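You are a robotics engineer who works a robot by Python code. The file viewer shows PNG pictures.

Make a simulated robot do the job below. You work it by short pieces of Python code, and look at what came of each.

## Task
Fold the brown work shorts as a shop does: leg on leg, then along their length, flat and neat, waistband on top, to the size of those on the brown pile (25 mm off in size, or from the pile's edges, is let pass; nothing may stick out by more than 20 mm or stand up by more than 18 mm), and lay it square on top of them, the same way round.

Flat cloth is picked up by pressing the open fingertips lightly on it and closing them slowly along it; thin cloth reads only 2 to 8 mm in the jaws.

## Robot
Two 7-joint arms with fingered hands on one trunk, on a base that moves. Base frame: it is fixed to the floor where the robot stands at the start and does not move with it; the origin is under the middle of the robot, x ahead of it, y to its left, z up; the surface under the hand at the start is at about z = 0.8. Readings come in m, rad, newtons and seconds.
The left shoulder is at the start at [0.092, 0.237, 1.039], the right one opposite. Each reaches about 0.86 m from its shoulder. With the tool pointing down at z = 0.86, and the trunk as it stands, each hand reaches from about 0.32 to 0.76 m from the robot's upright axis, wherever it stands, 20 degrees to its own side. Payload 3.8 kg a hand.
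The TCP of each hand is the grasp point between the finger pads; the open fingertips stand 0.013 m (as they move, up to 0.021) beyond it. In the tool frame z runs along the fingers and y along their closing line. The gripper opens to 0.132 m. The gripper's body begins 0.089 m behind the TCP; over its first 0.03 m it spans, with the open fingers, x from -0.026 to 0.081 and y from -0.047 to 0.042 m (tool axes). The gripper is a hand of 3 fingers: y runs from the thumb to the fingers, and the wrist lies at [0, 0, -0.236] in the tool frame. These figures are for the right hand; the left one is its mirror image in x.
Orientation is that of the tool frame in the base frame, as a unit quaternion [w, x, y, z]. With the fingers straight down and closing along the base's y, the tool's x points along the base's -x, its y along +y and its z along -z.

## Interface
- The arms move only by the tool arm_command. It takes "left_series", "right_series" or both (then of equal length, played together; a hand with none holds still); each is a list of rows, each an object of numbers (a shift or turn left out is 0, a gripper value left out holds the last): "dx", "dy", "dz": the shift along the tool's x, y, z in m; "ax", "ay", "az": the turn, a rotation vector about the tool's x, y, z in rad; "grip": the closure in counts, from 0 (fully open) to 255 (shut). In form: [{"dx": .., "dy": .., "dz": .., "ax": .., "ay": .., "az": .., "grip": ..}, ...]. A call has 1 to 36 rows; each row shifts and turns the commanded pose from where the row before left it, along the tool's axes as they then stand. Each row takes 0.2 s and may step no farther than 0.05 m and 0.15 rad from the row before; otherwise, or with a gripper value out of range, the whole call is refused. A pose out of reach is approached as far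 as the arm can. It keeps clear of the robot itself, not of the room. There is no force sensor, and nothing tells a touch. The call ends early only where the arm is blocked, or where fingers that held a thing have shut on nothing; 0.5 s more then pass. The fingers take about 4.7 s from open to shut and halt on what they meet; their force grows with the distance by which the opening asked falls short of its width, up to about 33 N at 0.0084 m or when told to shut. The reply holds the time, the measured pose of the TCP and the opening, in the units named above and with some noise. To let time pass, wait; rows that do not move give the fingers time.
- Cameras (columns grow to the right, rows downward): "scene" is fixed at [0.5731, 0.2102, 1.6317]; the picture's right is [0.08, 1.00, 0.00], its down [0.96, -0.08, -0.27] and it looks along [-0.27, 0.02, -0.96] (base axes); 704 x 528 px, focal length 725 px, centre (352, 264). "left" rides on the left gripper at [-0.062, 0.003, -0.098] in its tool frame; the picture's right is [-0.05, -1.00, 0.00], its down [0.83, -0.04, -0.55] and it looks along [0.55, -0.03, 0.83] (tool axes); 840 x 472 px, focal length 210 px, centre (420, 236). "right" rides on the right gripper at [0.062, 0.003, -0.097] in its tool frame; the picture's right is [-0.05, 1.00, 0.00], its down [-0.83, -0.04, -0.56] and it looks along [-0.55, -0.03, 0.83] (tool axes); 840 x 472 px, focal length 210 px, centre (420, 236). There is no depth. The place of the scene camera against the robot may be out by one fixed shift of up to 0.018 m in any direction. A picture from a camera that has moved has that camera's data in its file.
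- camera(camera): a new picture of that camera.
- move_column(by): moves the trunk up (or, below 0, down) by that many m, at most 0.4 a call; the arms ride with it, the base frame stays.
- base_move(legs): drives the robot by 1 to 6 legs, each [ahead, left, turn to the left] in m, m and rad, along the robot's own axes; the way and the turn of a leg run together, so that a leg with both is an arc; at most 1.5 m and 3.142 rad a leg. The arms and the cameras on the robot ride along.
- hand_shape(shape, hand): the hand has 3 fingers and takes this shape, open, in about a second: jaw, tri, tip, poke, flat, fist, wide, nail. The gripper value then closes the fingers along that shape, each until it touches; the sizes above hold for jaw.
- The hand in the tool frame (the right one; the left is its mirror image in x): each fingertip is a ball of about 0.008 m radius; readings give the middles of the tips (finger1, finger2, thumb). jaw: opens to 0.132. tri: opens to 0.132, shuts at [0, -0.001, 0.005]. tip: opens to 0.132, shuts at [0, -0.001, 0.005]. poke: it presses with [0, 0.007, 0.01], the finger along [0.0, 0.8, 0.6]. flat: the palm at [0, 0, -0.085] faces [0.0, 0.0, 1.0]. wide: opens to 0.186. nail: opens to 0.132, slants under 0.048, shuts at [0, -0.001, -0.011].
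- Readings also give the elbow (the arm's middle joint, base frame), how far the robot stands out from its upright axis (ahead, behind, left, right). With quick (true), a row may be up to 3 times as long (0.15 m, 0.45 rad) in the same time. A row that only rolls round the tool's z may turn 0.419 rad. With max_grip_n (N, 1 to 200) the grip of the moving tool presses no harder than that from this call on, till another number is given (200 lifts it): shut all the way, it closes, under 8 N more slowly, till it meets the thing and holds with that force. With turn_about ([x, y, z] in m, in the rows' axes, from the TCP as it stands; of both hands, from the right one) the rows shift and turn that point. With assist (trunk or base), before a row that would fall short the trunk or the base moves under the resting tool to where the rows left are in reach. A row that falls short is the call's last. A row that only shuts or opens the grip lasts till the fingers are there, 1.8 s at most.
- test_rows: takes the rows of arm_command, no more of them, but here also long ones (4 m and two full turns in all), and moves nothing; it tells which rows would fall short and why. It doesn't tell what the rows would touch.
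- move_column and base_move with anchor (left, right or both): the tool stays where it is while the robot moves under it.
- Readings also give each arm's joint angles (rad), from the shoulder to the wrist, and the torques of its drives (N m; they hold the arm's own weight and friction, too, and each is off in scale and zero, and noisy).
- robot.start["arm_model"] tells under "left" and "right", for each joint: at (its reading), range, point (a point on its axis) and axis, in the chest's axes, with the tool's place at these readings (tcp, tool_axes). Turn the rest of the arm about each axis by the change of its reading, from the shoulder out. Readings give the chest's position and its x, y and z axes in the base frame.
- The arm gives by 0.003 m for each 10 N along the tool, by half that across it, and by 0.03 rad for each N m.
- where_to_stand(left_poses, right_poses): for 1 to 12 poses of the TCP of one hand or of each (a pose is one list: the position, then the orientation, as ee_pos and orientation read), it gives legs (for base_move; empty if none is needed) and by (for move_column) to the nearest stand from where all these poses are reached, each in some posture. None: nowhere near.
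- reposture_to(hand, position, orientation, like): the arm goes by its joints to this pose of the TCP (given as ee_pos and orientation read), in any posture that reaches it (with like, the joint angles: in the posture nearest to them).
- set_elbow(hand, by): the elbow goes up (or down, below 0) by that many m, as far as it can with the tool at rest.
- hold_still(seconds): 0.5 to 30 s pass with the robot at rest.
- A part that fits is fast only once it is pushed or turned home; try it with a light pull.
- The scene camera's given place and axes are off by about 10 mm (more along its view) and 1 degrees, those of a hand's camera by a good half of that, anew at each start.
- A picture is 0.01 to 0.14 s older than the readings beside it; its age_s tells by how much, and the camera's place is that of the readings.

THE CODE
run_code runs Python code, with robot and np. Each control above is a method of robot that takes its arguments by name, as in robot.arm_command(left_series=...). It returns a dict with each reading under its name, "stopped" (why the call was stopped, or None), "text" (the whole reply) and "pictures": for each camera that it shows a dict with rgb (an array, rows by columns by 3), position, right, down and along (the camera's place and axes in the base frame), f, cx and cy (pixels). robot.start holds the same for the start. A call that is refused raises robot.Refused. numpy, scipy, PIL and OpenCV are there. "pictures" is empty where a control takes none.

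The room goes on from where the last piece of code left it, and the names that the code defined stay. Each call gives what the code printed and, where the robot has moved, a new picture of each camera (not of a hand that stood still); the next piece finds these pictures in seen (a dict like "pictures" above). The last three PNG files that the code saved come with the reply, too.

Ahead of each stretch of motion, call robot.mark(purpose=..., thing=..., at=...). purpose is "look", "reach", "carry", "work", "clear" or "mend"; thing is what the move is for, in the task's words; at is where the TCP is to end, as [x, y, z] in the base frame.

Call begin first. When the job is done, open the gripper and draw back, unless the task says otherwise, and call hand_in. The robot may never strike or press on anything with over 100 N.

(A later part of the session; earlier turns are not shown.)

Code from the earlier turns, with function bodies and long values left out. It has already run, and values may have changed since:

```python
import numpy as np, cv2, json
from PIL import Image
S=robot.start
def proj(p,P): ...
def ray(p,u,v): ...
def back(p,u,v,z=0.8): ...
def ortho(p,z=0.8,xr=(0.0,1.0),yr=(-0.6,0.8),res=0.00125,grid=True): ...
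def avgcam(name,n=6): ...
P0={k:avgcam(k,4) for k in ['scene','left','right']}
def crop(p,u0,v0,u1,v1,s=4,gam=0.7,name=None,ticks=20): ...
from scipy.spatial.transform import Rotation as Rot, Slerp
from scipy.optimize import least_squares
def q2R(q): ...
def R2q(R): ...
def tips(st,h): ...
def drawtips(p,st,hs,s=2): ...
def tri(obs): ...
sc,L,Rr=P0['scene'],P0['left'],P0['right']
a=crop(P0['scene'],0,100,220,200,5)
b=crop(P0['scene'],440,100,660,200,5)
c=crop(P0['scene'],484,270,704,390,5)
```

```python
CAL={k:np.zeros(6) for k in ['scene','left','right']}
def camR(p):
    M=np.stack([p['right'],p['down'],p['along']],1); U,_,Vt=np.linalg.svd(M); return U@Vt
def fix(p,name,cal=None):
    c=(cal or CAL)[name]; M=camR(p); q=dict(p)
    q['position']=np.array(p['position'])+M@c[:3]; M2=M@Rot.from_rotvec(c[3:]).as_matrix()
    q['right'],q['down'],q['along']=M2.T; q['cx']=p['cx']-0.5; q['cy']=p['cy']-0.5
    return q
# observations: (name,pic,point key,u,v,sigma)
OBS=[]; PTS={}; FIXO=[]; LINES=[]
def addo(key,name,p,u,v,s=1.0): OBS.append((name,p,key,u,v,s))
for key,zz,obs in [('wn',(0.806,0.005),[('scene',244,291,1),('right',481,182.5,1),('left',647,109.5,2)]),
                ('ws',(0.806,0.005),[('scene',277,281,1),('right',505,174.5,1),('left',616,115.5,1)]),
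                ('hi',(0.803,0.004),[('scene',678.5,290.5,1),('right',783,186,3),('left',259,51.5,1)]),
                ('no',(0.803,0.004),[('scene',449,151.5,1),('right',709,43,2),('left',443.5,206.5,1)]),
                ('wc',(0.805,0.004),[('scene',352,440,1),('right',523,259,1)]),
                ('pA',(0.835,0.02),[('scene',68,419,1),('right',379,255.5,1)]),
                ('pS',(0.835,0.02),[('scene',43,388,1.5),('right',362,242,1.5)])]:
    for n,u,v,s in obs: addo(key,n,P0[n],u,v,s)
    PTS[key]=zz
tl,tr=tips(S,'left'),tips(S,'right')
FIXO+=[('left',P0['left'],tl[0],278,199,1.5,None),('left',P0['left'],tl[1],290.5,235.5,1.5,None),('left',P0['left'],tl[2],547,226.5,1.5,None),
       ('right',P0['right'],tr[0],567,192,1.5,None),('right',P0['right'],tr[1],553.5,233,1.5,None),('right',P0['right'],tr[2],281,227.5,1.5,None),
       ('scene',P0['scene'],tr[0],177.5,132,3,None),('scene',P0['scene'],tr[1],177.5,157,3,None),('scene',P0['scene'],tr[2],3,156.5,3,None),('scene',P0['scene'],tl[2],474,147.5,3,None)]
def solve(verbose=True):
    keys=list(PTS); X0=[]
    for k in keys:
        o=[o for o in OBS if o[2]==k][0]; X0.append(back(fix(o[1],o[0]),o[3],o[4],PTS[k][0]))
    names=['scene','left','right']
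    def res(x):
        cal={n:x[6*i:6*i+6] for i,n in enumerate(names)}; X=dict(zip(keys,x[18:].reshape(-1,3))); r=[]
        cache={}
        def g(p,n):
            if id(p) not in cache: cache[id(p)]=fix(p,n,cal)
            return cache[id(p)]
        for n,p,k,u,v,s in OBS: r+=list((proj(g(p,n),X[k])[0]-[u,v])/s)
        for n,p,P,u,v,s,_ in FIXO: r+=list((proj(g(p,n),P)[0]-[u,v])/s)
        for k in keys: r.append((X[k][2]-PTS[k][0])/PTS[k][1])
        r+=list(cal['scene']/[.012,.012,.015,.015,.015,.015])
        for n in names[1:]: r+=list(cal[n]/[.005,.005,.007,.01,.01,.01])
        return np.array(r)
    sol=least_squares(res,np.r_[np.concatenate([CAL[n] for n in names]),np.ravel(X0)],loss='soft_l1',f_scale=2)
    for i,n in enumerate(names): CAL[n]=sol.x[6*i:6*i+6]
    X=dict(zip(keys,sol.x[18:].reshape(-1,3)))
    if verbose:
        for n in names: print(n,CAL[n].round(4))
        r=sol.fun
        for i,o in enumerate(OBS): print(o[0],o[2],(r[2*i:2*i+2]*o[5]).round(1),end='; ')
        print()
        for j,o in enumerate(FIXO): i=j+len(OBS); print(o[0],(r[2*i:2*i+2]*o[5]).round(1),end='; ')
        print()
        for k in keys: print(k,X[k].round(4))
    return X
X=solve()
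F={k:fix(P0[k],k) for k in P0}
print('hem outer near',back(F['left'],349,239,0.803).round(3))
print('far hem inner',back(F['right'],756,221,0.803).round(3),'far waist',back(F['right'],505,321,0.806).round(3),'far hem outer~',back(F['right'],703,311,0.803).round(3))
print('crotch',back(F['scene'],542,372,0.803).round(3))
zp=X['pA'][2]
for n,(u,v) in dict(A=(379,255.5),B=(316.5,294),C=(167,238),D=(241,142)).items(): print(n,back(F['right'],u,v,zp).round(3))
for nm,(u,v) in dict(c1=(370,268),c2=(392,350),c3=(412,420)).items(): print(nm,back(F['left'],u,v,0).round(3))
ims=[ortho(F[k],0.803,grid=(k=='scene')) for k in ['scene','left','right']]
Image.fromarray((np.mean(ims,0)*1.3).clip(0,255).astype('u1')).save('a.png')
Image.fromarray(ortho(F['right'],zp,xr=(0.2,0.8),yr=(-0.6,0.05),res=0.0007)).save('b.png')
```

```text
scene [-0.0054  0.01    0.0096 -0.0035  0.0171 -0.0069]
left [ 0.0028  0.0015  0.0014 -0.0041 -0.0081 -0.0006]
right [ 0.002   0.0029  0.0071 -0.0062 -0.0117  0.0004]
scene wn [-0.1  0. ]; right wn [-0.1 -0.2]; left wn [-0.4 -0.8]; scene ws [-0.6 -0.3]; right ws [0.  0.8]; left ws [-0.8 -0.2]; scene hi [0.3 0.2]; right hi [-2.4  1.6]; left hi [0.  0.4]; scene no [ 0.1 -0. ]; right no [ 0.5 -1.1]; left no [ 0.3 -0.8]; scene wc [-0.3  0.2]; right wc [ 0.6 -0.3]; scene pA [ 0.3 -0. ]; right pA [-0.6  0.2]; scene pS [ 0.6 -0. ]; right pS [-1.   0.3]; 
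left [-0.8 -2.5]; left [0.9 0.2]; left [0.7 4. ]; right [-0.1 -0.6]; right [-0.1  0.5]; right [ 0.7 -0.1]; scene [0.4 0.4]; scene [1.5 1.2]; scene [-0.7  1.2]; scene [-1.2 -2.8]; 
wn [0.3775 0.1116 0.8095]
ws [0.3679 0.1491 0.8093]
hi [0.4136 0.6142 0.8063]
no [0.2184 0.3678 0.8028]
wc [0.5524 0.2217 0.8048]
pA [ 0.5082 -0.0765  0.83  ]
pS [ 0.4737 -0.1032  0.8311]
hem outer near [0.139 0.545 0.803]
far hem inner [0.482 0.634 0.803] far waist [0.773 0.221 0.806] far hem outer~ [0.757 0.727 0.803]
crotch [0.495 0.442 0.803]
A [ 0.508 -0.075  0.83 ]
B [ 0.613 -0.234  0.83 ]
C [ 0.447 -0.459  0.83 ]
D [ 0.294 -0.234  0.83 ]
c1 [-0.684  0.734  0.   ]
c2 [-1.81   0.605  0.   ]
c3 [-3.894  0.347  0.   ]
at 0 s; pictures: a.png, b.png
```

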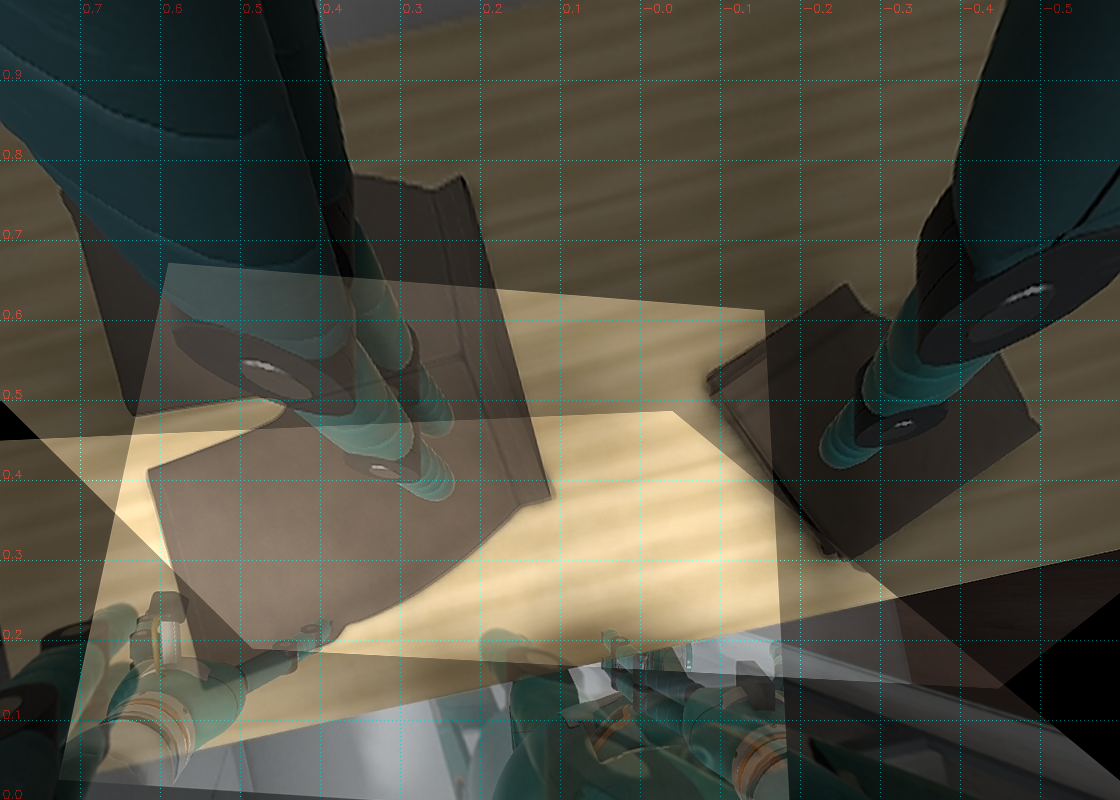

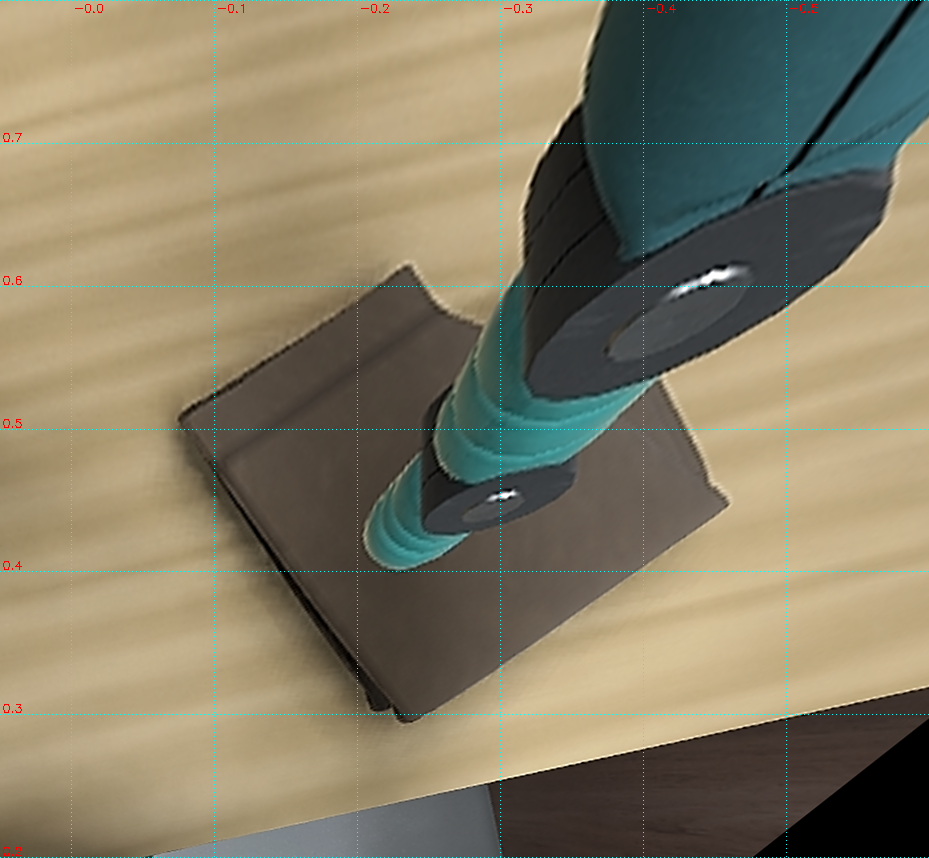

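```python
def toolR(yaw,tilt=0.0,tdir=None):
    # fingers down, tool y at heading yaw; then fingers lean by tilt towards heading tdir
    y=np.array([np.cos(yaw),np.sin(yaw),0]); z=np.array([0,0,-1.]); R=np.stack([np.cross(y,z),y,z],1)
    if tilt:
        d=np.array([np.cos(tdir),np.sin(tdir),0]); ax=np.cross(z,d); R=Rot.from_rotvec(ax*tilt).as_matrix()@R
    return R
D=np.radians
for x in [0.7,0.76,0.8,0.86]:
  for yaw in [0,90,180]:
    try:
        r=robot.where_to_stand(left_poses=[[x,0.24,0.815]+R2q(toolR(D(yaw)))]); print(x,yaw,r['text'])
    except Exception as e: print(e)
for nm,(u,v) in dict(t1=(0,335),t2=(175,315),t3=(130,220),t4=(200,210),t5=(0,283)).items():
    o,d=ray(F['left'],u,v); sv=np.array([-0.207,0.978,0]); t=(0.815-o@sv)/(d@sv); print(nm,(o+t*d).round(3))
print(back(F['scene'],540,40,0),back(F['scene'],520,0,0))
print('base', back(F['scene'],278,112,0.15),back(F['scene'],275,50,0.15),back(F['scene'],113,152,0.15))
crop(P0['left'],0,180,450,472,3,name='a.png')
crop(P0['left'],420,180,840,472,3,name='b.png')
crop(P0['scene'],60,0,360,180,4,name='c.png')
```

```text
0.7 0 legs: [[0.15, 0.0, 0.0]]
by: 0.1
0.7 90 legs: [[0.15, 0.0, 0.0]]
by: 0.1
0.7 180 legs: [[0.15, 0.0, 0.0]]
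by: 0.1
0.76 0 legs: [[0.15, -0.075, 0.0], [0.0, 0.0, -0.262]]
by: 0.1
0.76 90 legs: [[0.15, -0.075, 0.0], [0.0, 0.0, -0.262]]
by: 0.1
0.76 180 legs: [[0.15, -0.075, 0.0], [0.0, 0.0, -0.262]]
by: 0.1
0.8 0 legs: [[0.15, -0.075, 0.0], [0.0, 0.0, -0.262]]
by: 0.1
0.8 90 legs: [[0.15, -0.075, 0.0], [0.0, 0.0, -0.262]]
by: 0.1
0.8 180 legs: [[0.15, -0.075, 0.0], [0.0, 0.0, -0.262]]
by: 0.1
0.86 0 legs: None
by: None
0.86 90 legs: None
by: None
0.86 180 legs: None
by: None
t1 [0.142 0.863 1.012]
t2 [0.032 0.84  0.909]
t3 [0.192 0.874 0.848]
t4 [0.159 0.867 0.748]
t5 [0.186 0.873 0.978]
[-0.42755258  0.79617742  0.        ] [-0.54820821  0.76163804  0.        ]
base [-0.19202788  0.12742126  0.15      ] [-0.34897232  0.12856295  0.15      ] [-0.12039814 -0.23663486  0.15      ]
at 0 s; pictures: scene, a.png, b.png, c.png
```

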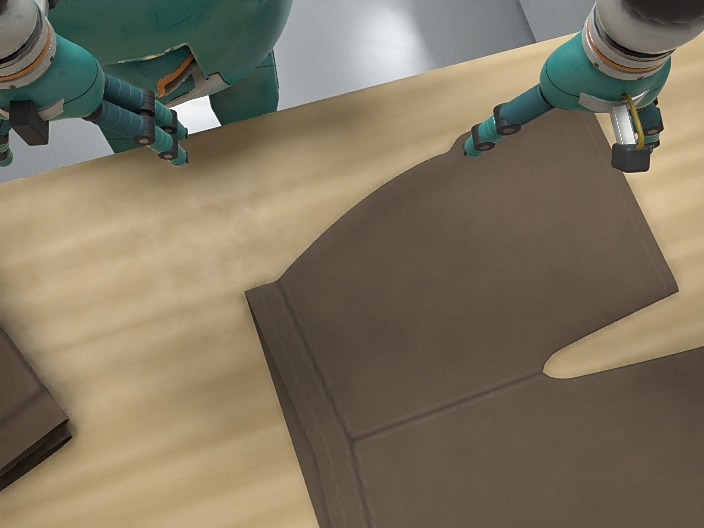

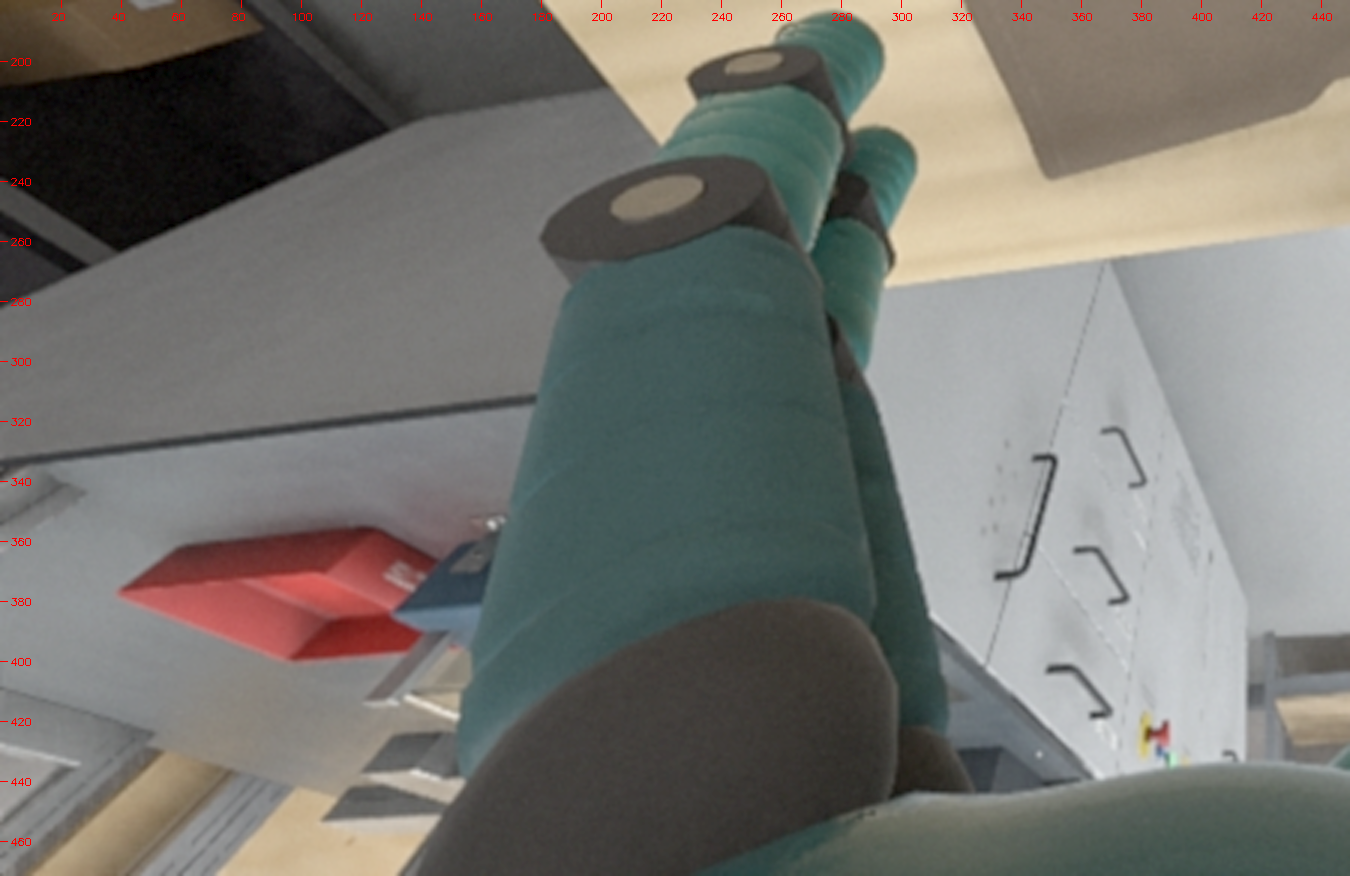

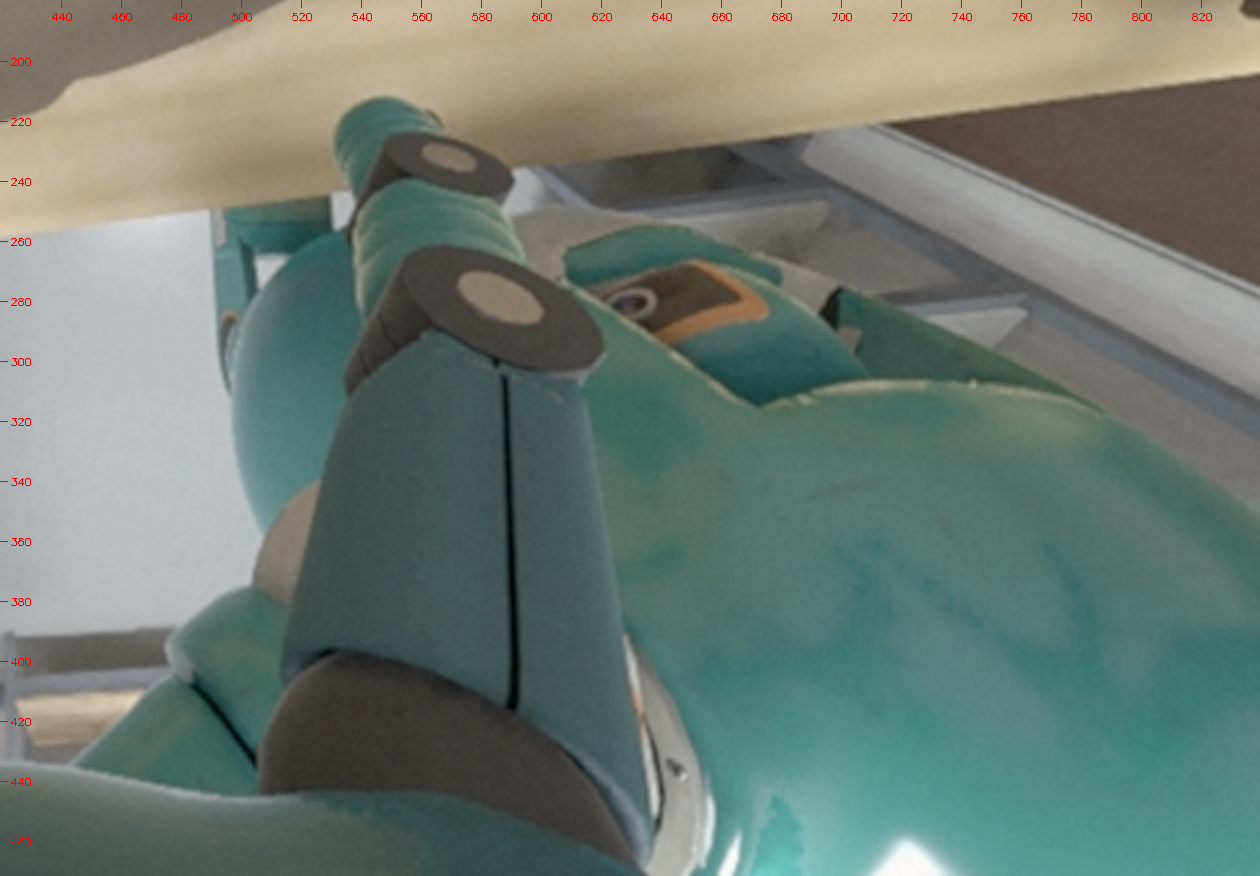

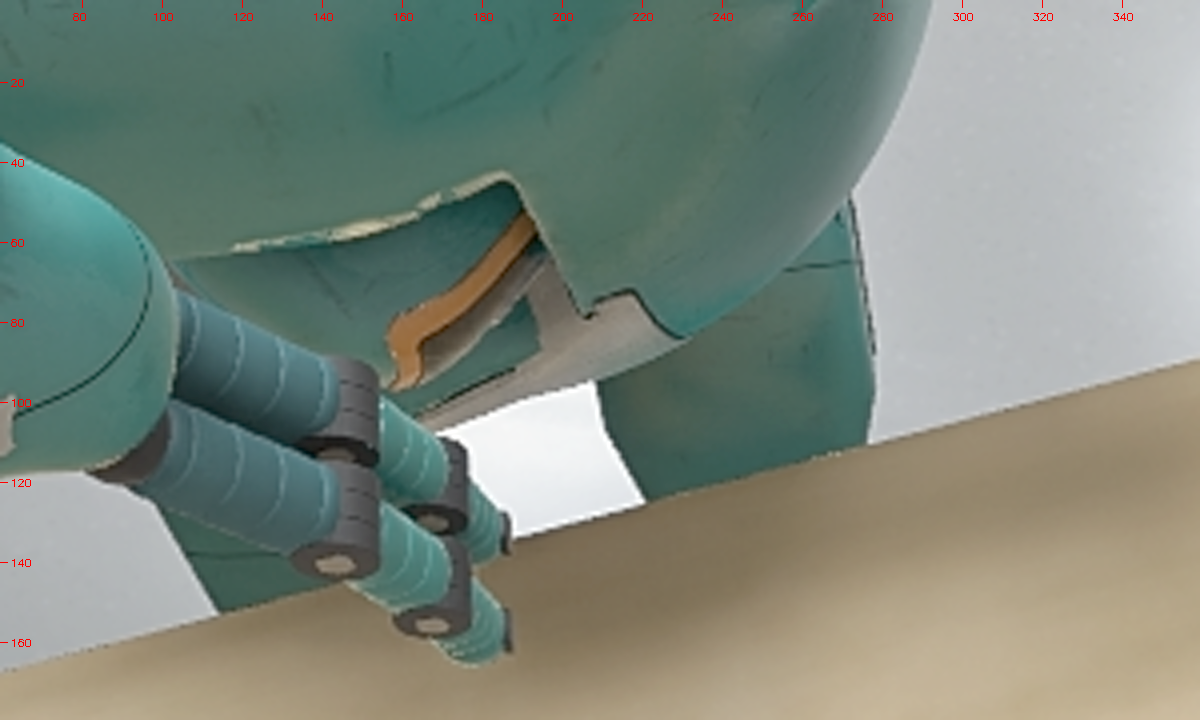

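```python
ST=S
CMD={h:[np.array(S[h+'_ee_pos']),q2R(S[h+'_orientation'])] for h in ['left','right']}
def rowsfrom(p,R,poses):
    rows=[]
    for w in poses:
        p2,R2=np.array(w[0],float),w[1]
        d=R.T@(p2-p); a=Rot.from_matrix(R.T@R2).as_rotvec()
        row=dict(zip(['dx','dy','dz','ax','ay','az'],map(float,np.r_[d,a])))
        if len(w)>2 and w[2] is not None: row['grip']=float(w[2])
        rows.append(row); p,R=p2,R2
    return rows
def test(h,poses,st=None):
    st=st or ST
    rows=rowsfrom(np.array(st[h+'_ee_pos']),q2R(st[h+'_orientation']),poses)
    return robot.test_rows(**{h+'_series':rows})['text']
for x in [0.66,0.70,0.72,0.74,0.78,0.82]:
    print(x,test('left',[([0.5,0.3,0.95],toolR(D(90))),([x,0.24,0.815],toolR(D(90)))]))
for x in [0.78,0.82,0.86]:
    print('tilt',x,test('left',[([0.5,0.3,0.95],toolR(D(90))),([x,0.24,0.815],toolR(D(90),D(30),0))]))
```

```text
0.66 every row is in reach
left fingertips at the last pose, as now bent (base frame): [[0.672, 0.314, 0.81], [0.648, 0.314, 0.81], [0.66, 0.165, 0.811]]
0.7 every row is in reach
left fingertips at the last pose, as now bent (base frame): [[0.712, 0.314, 0.81], [0.688, 0.314, 0.81], [0.7, 0.165, 0.811]]
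0.72 every row is in reach
left fingertips at the last pose, as now bent (base frame): [[0.732, 0.314, 0.81], [0.708, 0.314, 0.81], [0.72, 0.165, 0.811]]
0.74 left hand would fall short: row 2 (row 2: the arm is stretched; short by 0.026 m and 0.0 rad; no clear posture reaches the last pose from here; it does with the base 0.1 m ahead and 0.0 to the left; it does with the tool turned by [0.367, -0.367, 0.0] rad about the base axes; with assist the robot looks for a place from which the rows are in reach)
left fingertips at the last pose, as now bent (base frame): [[0.752, 0.314, 0.81], [0.728, 0.314, 0.81], [0.74, 0.165, 0.811]]
0.78 left hand would fall short: row 2 (row 2: the arm is stretched; short by 0.072 m and 0.0 rad; no clear posture reaches the last pose from here; it does with the base 0.1 m ahead and 0.0 to the left and the trunk moved by -0.15; it does with the tool turned by [0.0, -0.524, 0.0] rad about the base axes; with assist the robot looks for a place from which the rows are in reach)
left fingertips at the last pose, as now bent (base frame): [[0.792, 0.314, 0.81], [0.768, 0.314, 0.81], [0.78, 0.165, 0.811]]
0.82 left hand would fall short: row 2 (row 2: the arm is stretched; short by 0.115 m and 0.0 rad; no clear posture reaches the last pose from here; it does with the base 0.2 m ahead and 0.0 to the left; with assist the robot looks for a place from which the rows are in reach)
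left fingertips at the last pose, as now bent (base frame): [[0.832, 0.314, 0.81], [0.808, 0.314, 0.81], [0.82, 0.165, 0.811]]
tilt 0.78 every row is in reach
left fingertips at the last pose, as now bent (base frame): [[0.793, 0.314, 0.817], [0.772, 0.314, 0.805], [0.782, 0.165, 0.812]]
tilt 0.82 every row is in reach
left fingertips at the last pose, as now bent (base frame): [[0.833, 0.314, 0.817], [0.812, 0.314, 0.805], [0.822, 0.165, 0.812]]
tilt 0.86 left hand would fall short: row 2 (row 2: the arm is stretched; short by 0.037 m and 0.052 rad; no clear posture reaches the last pose from here; it does with the base 0.1 m ahead and 0.0 to the left; it does with the tool turned by [0.0, -0.524, 0.0] rad about the base axes; with assist the robot looks for a place from which the rows are in reach)
left fingertips at the last pose, as now bent (base frame): [[0.873, 0.314, 0.817], [0.852, 0.314, 0.805], [0.862, 0.165, 0.812]]
at 0 s; pictures: scene
```

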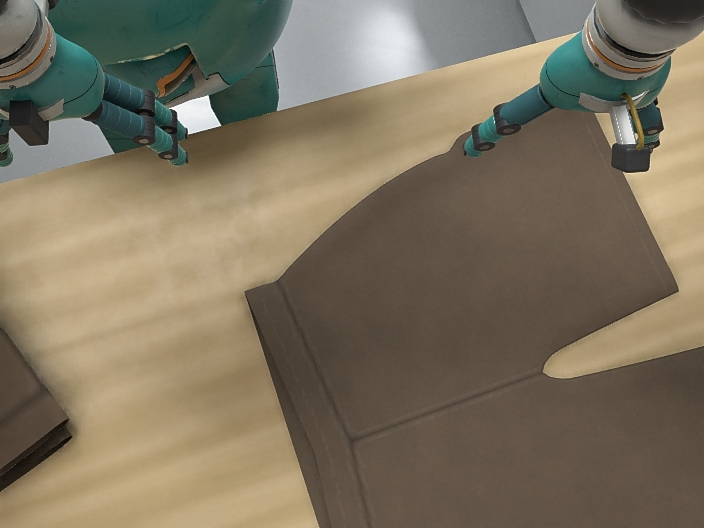

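```python
O=np.array([0.575,0.166,0]); hn=np.arctan2(0.267,0.964); nv=np.array([np.cos(hn),np.sin(hn),0]); av=np.array([-nv[1],nv[0],0])
def G(n,a,z): return O+n*nv+a*av+[0,0,z]
def pose(p,R): return [float(v) for v in p]+R2q(R)
for nl,nr in [(0.29,0.18),(0.25,0.16),(0.2,0.12)]:
  for yaw in [0,np.pi]:
    for tl_ in [0,20]:
        R=toolR(hn+yaw,D(tl_),hn)
        r=robot.where_to_stand(left_poses=[pose(G(nl,0.43,0.815),R)],right_poses=[pose(G(nr,0.03,0.815),R)]); print(nl,nr,round(yaw,1),tl_,r['text'].replace('\n',' '))
for x in [0.55,0.6,0.63,0.66,0.68,0.72,0.74]:
    r=robot.where_to_stand(left_poses=[[x,0.24,0.815]+R2q(toolR(D(90)))],right_poses=[[x,-0.24,0.815]+R2q(toolR(D(90)))]); print(x,r['text'].replace('\n',' '))
print(tri([(F['scene'],186,42),(F['left'],673,314)]))
print(tri([(F['scene'],205,78),(F['left'],612,275)]))
print(tri([(F['scene'],160,90),(F['left'],655,262)]))
print(tri([(F['scene'],160,82),(F['left'],675,283)]))
crop(P0['right'],300,0,500,80,6,name='a.png')
```

```text
0.29 0.18 0 0 legs: [[0.525, 0.975, 0.0], [0.0, 0.0, -0.524]] by: 0.1
0.29 0.18 0 20 legs: [[0.075, 0.375, 0.0]] by: 0.1
0.29 0.18 3.1 0 legs: [[0.525, 0.975, 0.0], [0.0, 0.0, -0.524]] by: 0.1
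0.29 0.18 3.1 20 legs: [[0.075, 0.375, 0.0]] by: 0.1
0.25 0.16 0 0 legs: [[0.525, 0.975, 0.0], [0.0, 0.0, -0.524]] by: 0.1
0.25 0.16 0 20 legs: [[0.075, 0.375, 0.0]] by: 0.1
0.25 0.16 3.1 0 legs: [[0.525, 0.975, 0.0], [0.0, 0.0, -0.524]] by: 0.1
0.25 0.16 3.1 20 legs: [[0.075, 0.375, 0.0]] by: 0.1
0.2 0.12 0 0 legs: [[0.075, 0.375, 0.0]] by: 0.1
0.2 0.12 0 20 legs: [[0.075, 0.375, 0.0]] by: 0.1
0.2 0.12 3.1 0 legs: [[0.075, 0.375, 0.0]] by: 0.1
0.2 0.12 3.1 20 legs: [[0.075, 0.375, 0.0]] by: 0.1
0.55 legs: [] by: 0.0
0.6 legs: [] by: -0.1
0.63 legs: [[0.075, -0.15, 0.0]] by: 0.0
0.66 legs: [[0.15, 0.0, 0.0]] by: 0.1
0.68 legs: [[0.15, 0.0, 0.0]] by: 0.1
0.72 legs: [[0.15, 0.0, 0.0]] by: 0.1
0.74 legs: [[0.15, 0.0, 0.0]] by: 0.1
(array([0.15772062, 0.08146597, 0.97208922]), [[-0.4, 2.1], [-0.6, 1.5]])
(array([0.14512732, 0.08610928, 0.88514444]), [[0.1, -0.7], [0.2, -0.4]])
(array([0.16919189, 0.03615623, 0.889791  ]), [[-0.3, 7.1], [-1.5, 4.7]])
(array([0.17379357, 0.0456957 , 0.92947696]), [[-0.0, 0.1], [-0.0, 0.0]])
at 0 s; pictures: scene, a.png
```

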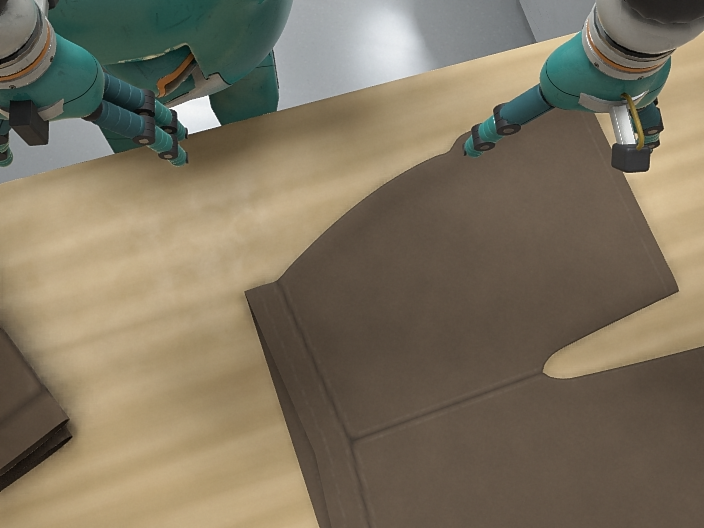

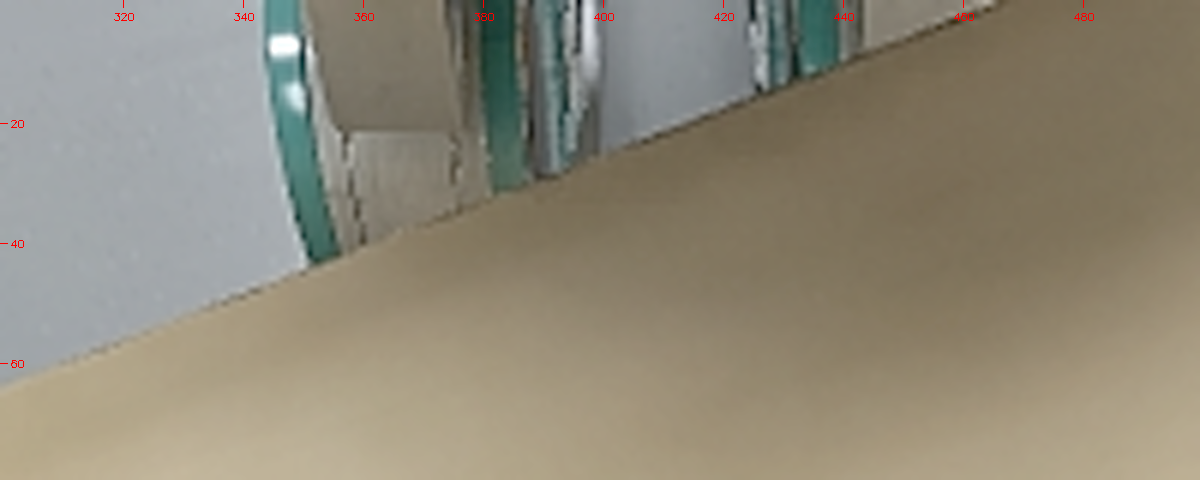

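```python
LOG=[]
def upd(r):
    global ST
    ST=r; LOG.append({k:v for k,v in r.items() if k!='pictures'}); return r
def sync():
    for h in ['left','right']: CMD[h]=[np.array(ST[h+'_ee_pos']),q2R(ST[h+'_orientation'])]
robot.mark(purpose='reach',thing='far leg of the brown work shorts',at=[0.744,0.68,0.82])
r=upd(robot.move_column(by=0.1)); print(r['text'])
P1={k:avgcam(k,3) for k in ['scene','left','right']}; S1=ST
Image.fromarray(ortho(fix(P1['right'],'right'),0.83,xr=(0.2,0.8),yr=(-0.6,0.05),res=0.0007)).save('b.png')
```

```text
time: 2.4
left_ee_pos: [0.3184, 0.416, 1.1434]
left_orientation: [0.002, 0.002, 1.0, -0.001]
left_width: 0.1319
left_shape: jaw
left_fingertips: [[-0.0127, 0.0742, 0.0049], [0.0123, 0.0742, 0.0052], [-0.0002, -0.074, 0.004]]
left_joint angles: [1.133, 2.089, -0.41, 1.965, -0.972, 1.799, -1.089]
left_joint torques: [5.01, 9.41, 5.82, -2.6, -0.02, 0.0, 0.0]
left_elbow: [0.054, 0.528, 1.2949]
right_ee_pos: [0.3055, 0.014, 1.1516]
right_orientation: [0.002, -0.003, 1.0, 0.002]
right_width: 0.1319
right_shape: jaw
right_fingertips: [[0.0122, 0.0738, 0.005], [-0.0122, 0.0743, 0.0046], [-0.0002, -0.0742, 0.0044]]
right_joint angles: [2.032, 0.55, -0.766, 1.874, -1.162, 2.012, -2.8]
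right_joint torques: [13.63, 5.29, 4.72, -1.47, 0.3, -0.01, 0.1]
right_elbow: [0.37, -0.244, 1.249]
trunk travel left (down, up): [-0.444, 0.038]
robot x, y, heading: [-0.0015, 0.0023, 0.0]
stands out: [0.44, 0.28, 0.6, 0.32]
chest position: [0.0129, -0.0, 1.1481]
chest axes: [[0.9585, 0.0, -0.285], [0.0, 1.0, 0.0], [0.285, 0.0, 0.9585]]
at 2 s; pictures: scene, right, left, b.png
```

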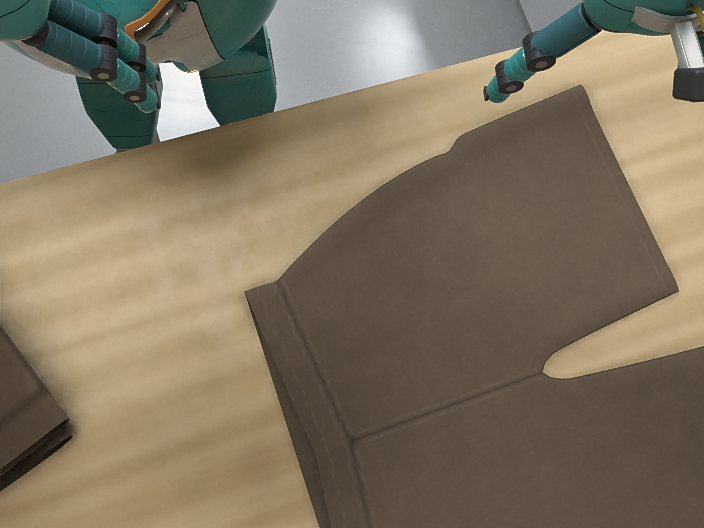

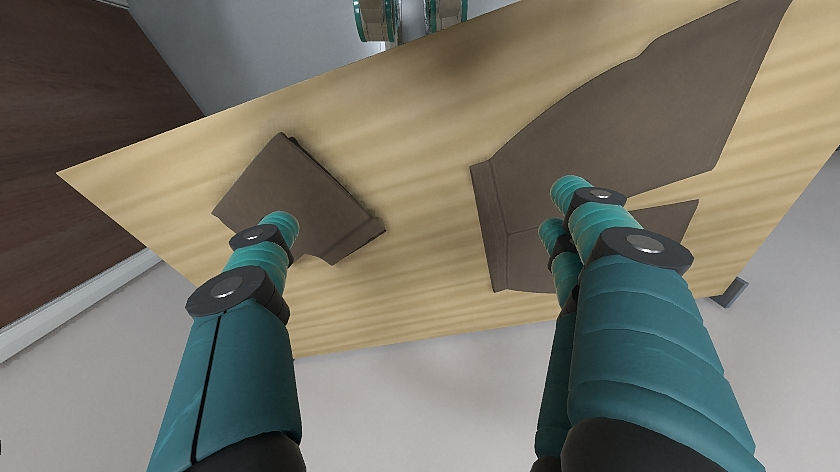

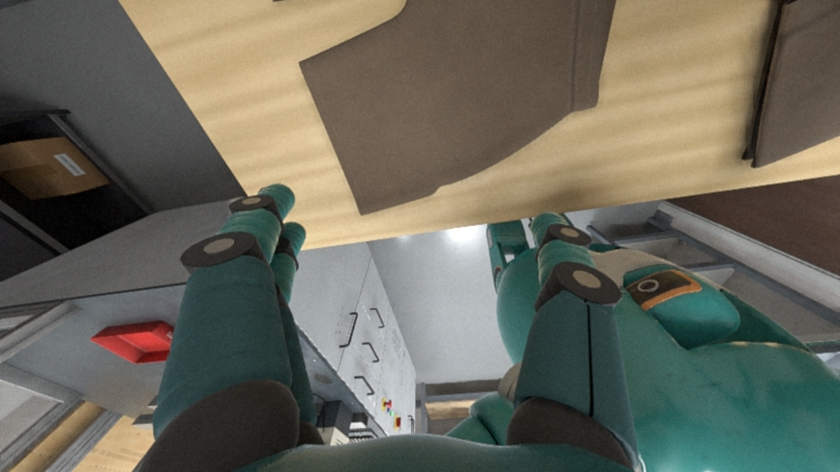

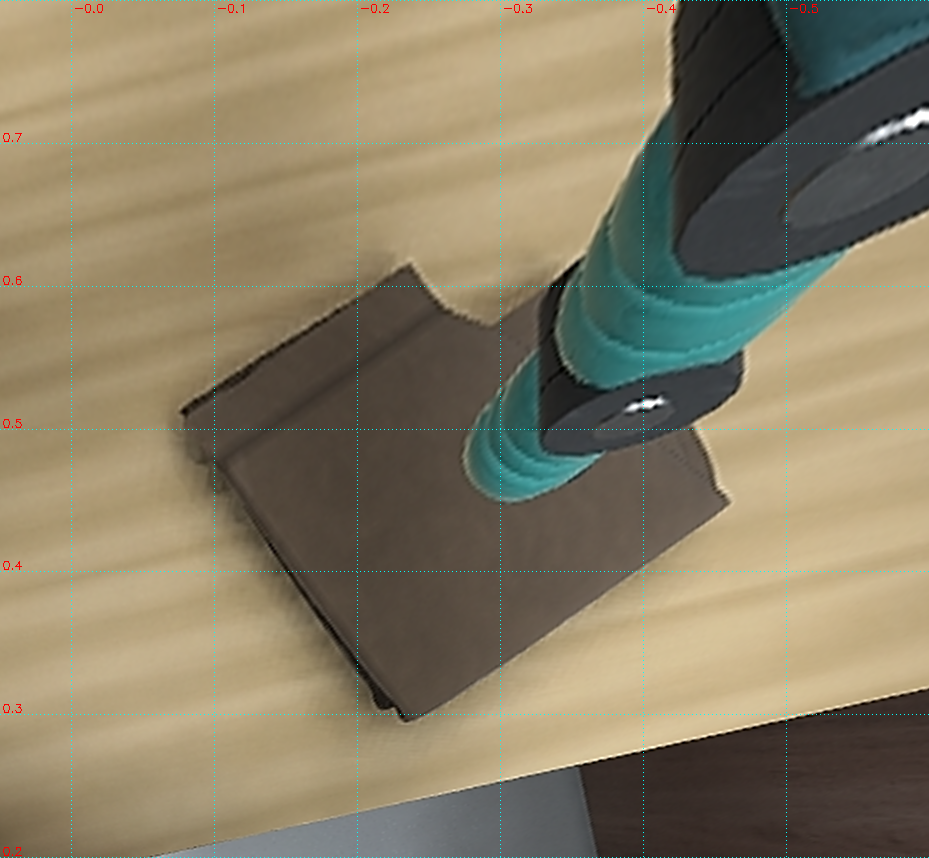

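```python
def Rz(a): return Rot.from_euler('z',a).as_matrix()
def asif(stand,p,R,st=None):
    st=st or ST; bx,by,bh=st['robot x, y, heading']
    M=Rz(bh-stand[2]); return np.array([bx,by,0])+M@(np.array(p)-[stand[0],stand[1],0]), M@R
def short(t): return t.split('\n')[0][:170]
for stand in [(0.075,0.375,0),(0.075,0.375,D(5)),(0.085,0.33,D(5)),(0.095,0.375,D(5)),(0.105,0.33,D(5))]:
  print(stand,'t=',round(0.978*stand[0]+0.207*stand[1],3))
  for h,n_,a_ in [('left',0.305,0.45),('right',0.195,0.025)]:
    for yaw in [hn,hn+np.pi]:
        R=toolR(yaw); p,R2=asif(stand,G(n_,a_,0.815),R)
        mid=(np.array(ST[h+'_ee_pos'])+p)/2+[0,0,0.02]
        Rm=toolR(D(90)+(-D(37) if yaw==hn else (D(52) if h=='left' else -D(128))))
        print('  ',h,round(yaw,1),short(test(h,[(mid,Rm),(p,R2)])))
F1={k:fix(P1[k],k) for k in P1}
crop(P1['scene'],60,0,300,170,5,name='a.png'); crop(P1['left'],470,190,780,380,4,name='b.png'); crop(P1['right'],330,0,500,70,6,name='c.png')
```

```text
(0.075, 0.375, 0) t= 0.151
   left 0.3 left hand would fall short: row 2 (row 2: the arm is stretched; short by 0.006 m and 0.017 rad; the last pose is in reach with the trunk moved by -0.15 m; with assist the
   left 3.4 left hand would fall short: row 2 (row 2: the arm is stretched; short by 0.007 m and 0.017 rad; the last pose is in reach with the trunk moved by -0.15 m; with assist the
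   right 0.3 right hand would fall short: row 2 (row 2: joint 7 at its end (1 is at the shoulder); short by 0.035 m and 0.07 rad; the last pose is in reach with the trunk moved by -0.
   right 3.4 right hand would fall short: row 2 (row 2: the arm is stretched; short by 0.022 m and 0.157 rad; the last pose is in reach with the trunk moved by -0.05 m; with assist th
(0.075, 0.375, np.float64(0.08726646259971647)) t= 0.151
   left 0.3 left hand would fall short: row 2 (row 2: the arm is stretched; short by 0.032 m and 0.087 rad; the last pose is in reach with the trunk moved by -0.05 m; with assist the
   left 3.4 left hand would fall short: row 2 (row 2: the arm is stretched; short by 0.032 m and 0.105 rad; the last pose is in reach with the trunk moved by -0.05 m; with assist the
   right 0.3 every row is in reach
   right 3.4 every row is in reach
(0.085, 0.33, np.float64(0.08726646259971647)) t= 0.151
   left 0.3 left hand would fall short: row 2 (row 2: the arm is stretched; short by 0.028 m and 0.07 rad; the last pose is in reach with the trunk moved by -0.05 m; with assist the 
   left 3.4 left hand would fall short: row 2 (row 2: the arm is stretched; short by 0.028 m and 0.087 rad; the last pose is in reach with the trunk moved by -0.05 m; with assist the
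   right 0.3 every row is in reach
   right 3.4 every row is in reach
(0.095, 0.375, np.float64(0.08726646259971647)) t= 0.171
   left 0.3 left hand would fall short: row 2 (row 2: the arm is stretched; short by 0.007 m and 0.017 rad; the last pose is in reach with the trunk moved by -0.15 m; with assist the
   left 3.4 left hand would fall short: row 2 (row 2: the arm is stretched; short by 0.007 m and 0.017 rad; the last pose is in reach with the trunk moved by -0.15 m; with assist the
   right 0.3 every row is in reach
   right 3.4 every row is in reach
(0.105, 0.33, np.float64(0.08726646259971647)) t= 0.171
   left 0.3 every row is in reach
   left 3.4 every row is in reach
   right 0.3 every row is in reach
   right 3.4 every row is in reach
at 2 s; pictures: scene, a.png, b.png, c.png
```

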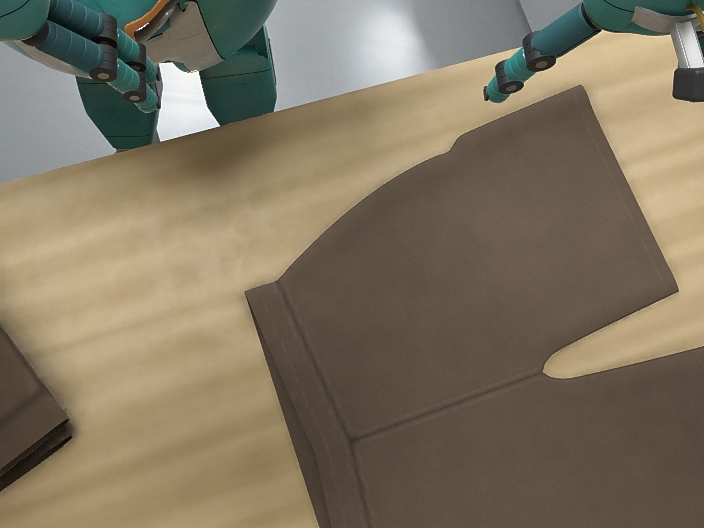

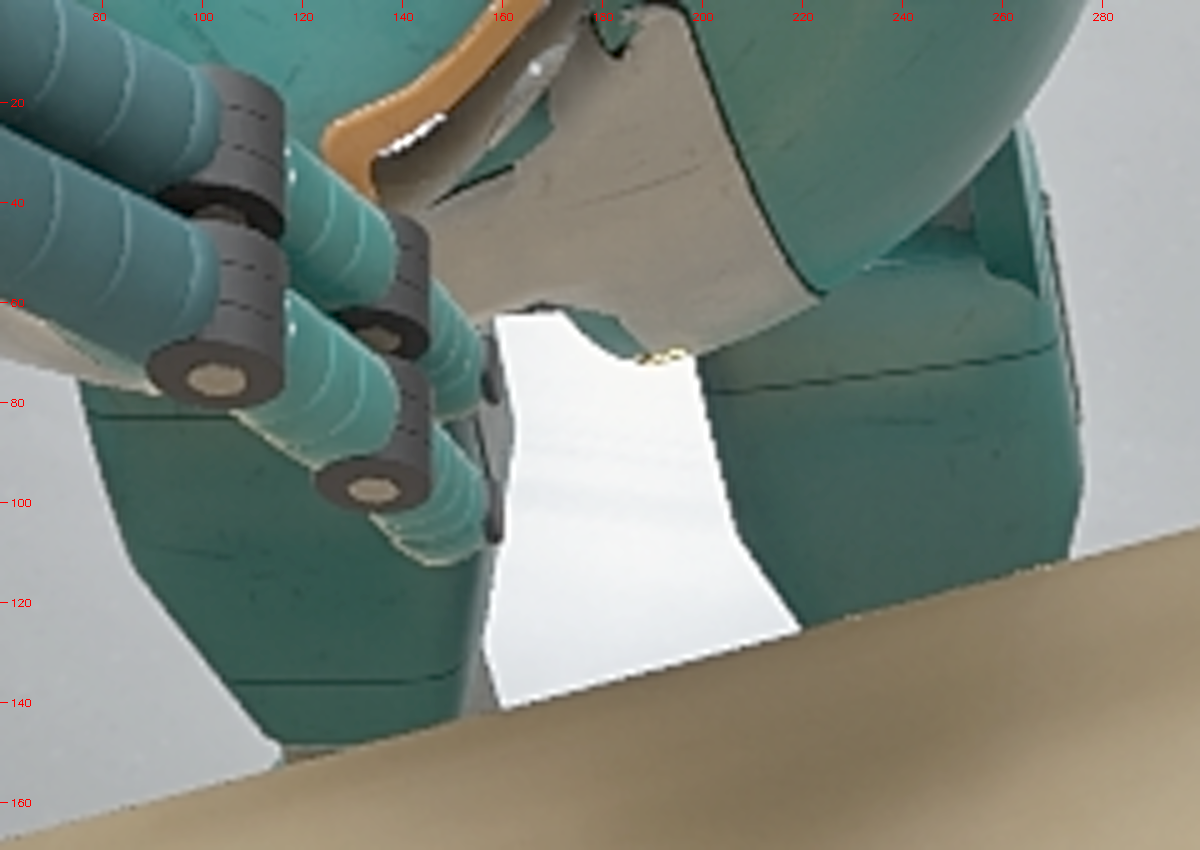

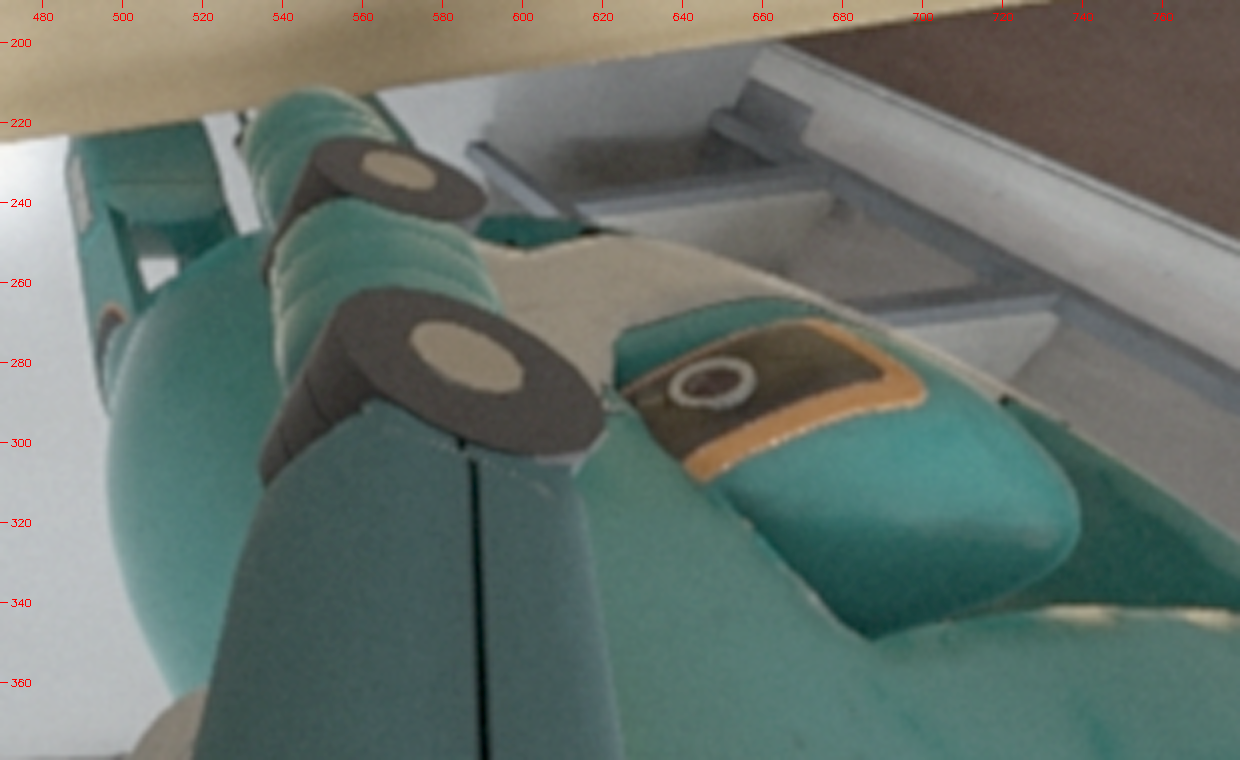

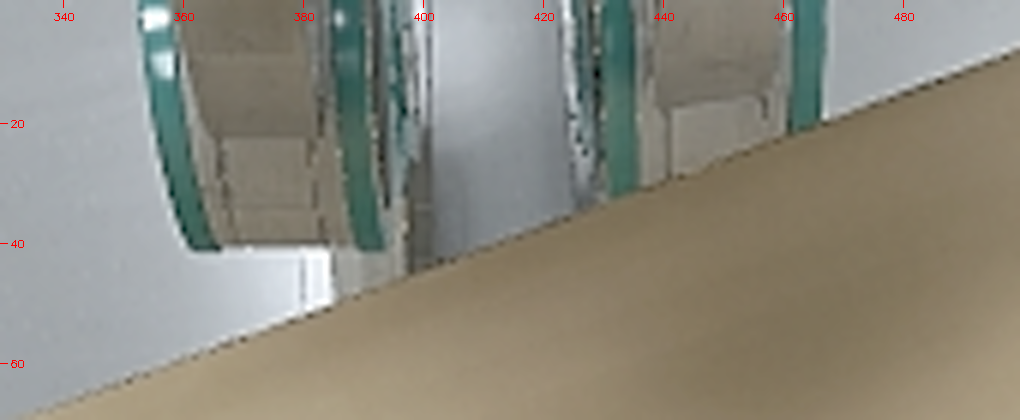

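```python
for nm,o in dict(seamIn=[(F1['scene'],201,78),(F1['left'],524,235)],seamOut=[(F1['scene'],270,69),(F1['left'],493,235)],
   thighTop=[(F1['scene'],266,58),(F1['left'],497,242)],thighTop2=[(F1['scene'],254,45),(F1['left'],503,249)],crotch=[(F1['scene'],170,61),(F1['left'],600,252)],
   kneeR=[(F1['scene'],117,150),(F1['right'],364,22)],panel=[(F1['scene'],183,10),(F1['left'],622,288)],orange=[(F1['scene'],125,25),(F1['left'],700,288)]).items(): print(nm,tri(o))
for x in [0.5,0.55,0.6,0.63,0.66,0.7,0.74,0.78]:
  for y in [0.3,0.35]:
    r=robot.where_to_stand(left_poses=[[x,y+0.24,0.815]+R2q(toolR(D(90)))],right_poses=[[x,y-0.24,0.815]+R2q(toolR(D(90)))]); print(x,y,r['text'].replace('\n',' '))
```

```text
seamIn (array([-0.00801491,  0.03849572,  0.62801183]), [[-0.0, -1.1], [0.1, -0.4]])
seamOut (array([-0.01801712,  0.14363437,  0.62286359]), [[0.0, -0.2], [0.0, -0.1]])
thighTop (array([-0.01624229,  0.14137113,  0.66272644]), [[0.1, -2.3], [0.2, -0.9]])
thighTop2 (array([-0.02421172,  0.12692377,  0.6882735 ]), [[0.3, -3.1], [0.3, -1.3]])
crotch (array([0.13896583, 0.05297628, 0.9131164 ]), [[-0.0, -0.1], [0.0, -0.1]])
kneeR (array([ 0.1299885 , -0.07925673,  0.67673079]), [[-4.5, 1.7], [2.9, -1.9]])
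panel (array([0.14118623, 0.08647051, 1.00752063]), [[0.1, -1.8], [0.3, -1.0]])
orange (array([0.1853216 , 0.04235851, 1.04849158]), [[-0.0, 0.8], [-0.1, 0.5]])
0.5 0.3 legs: [[0.075, 0.0, 0.0]] by: 0.0
0.5 0.35 legs: [[0.075, 0.075, 0.0]] by: 0.0
0.55 0.3 legs: [[0.075, 0.075, 0.0]] by: 0.0
0.55 0.35 legs: [[0.075, 0.15, 0.0]] by: 0.0
0.6 0.3 legs: [[0.075, 0.225, 0.0]] by: 0.0
0.6 0.35 legs: [[0.075, 0.225, 0.0]] by: 0.0
0.63 0.3 legs: [[0.075, 0.3, 0.0]] by: 0.0
0.63 0.35 legs: [[0.075, 0.3, 0.0]] by: 0.0
0.66 0.3 legs: [[0.075, 0.3, 0.0]] by: 0.0
0.66 0.35 legs: [[0.075, 0.3, 0.0]] by: 0.0
0.7 0.3 legs: [[0.15, 0.0, 0.0]] by: 0.0
0.7 0.35 legs: [[0.075, 0.3, 0.0]] by: 0.0
0.74 0.3 legs: None by: None
0.74 0.35 legs: None by: None
0.78 0.3 legs: None by: None
0.78 0.35 legs: None by: None
at 2 s; pictures: scene
```

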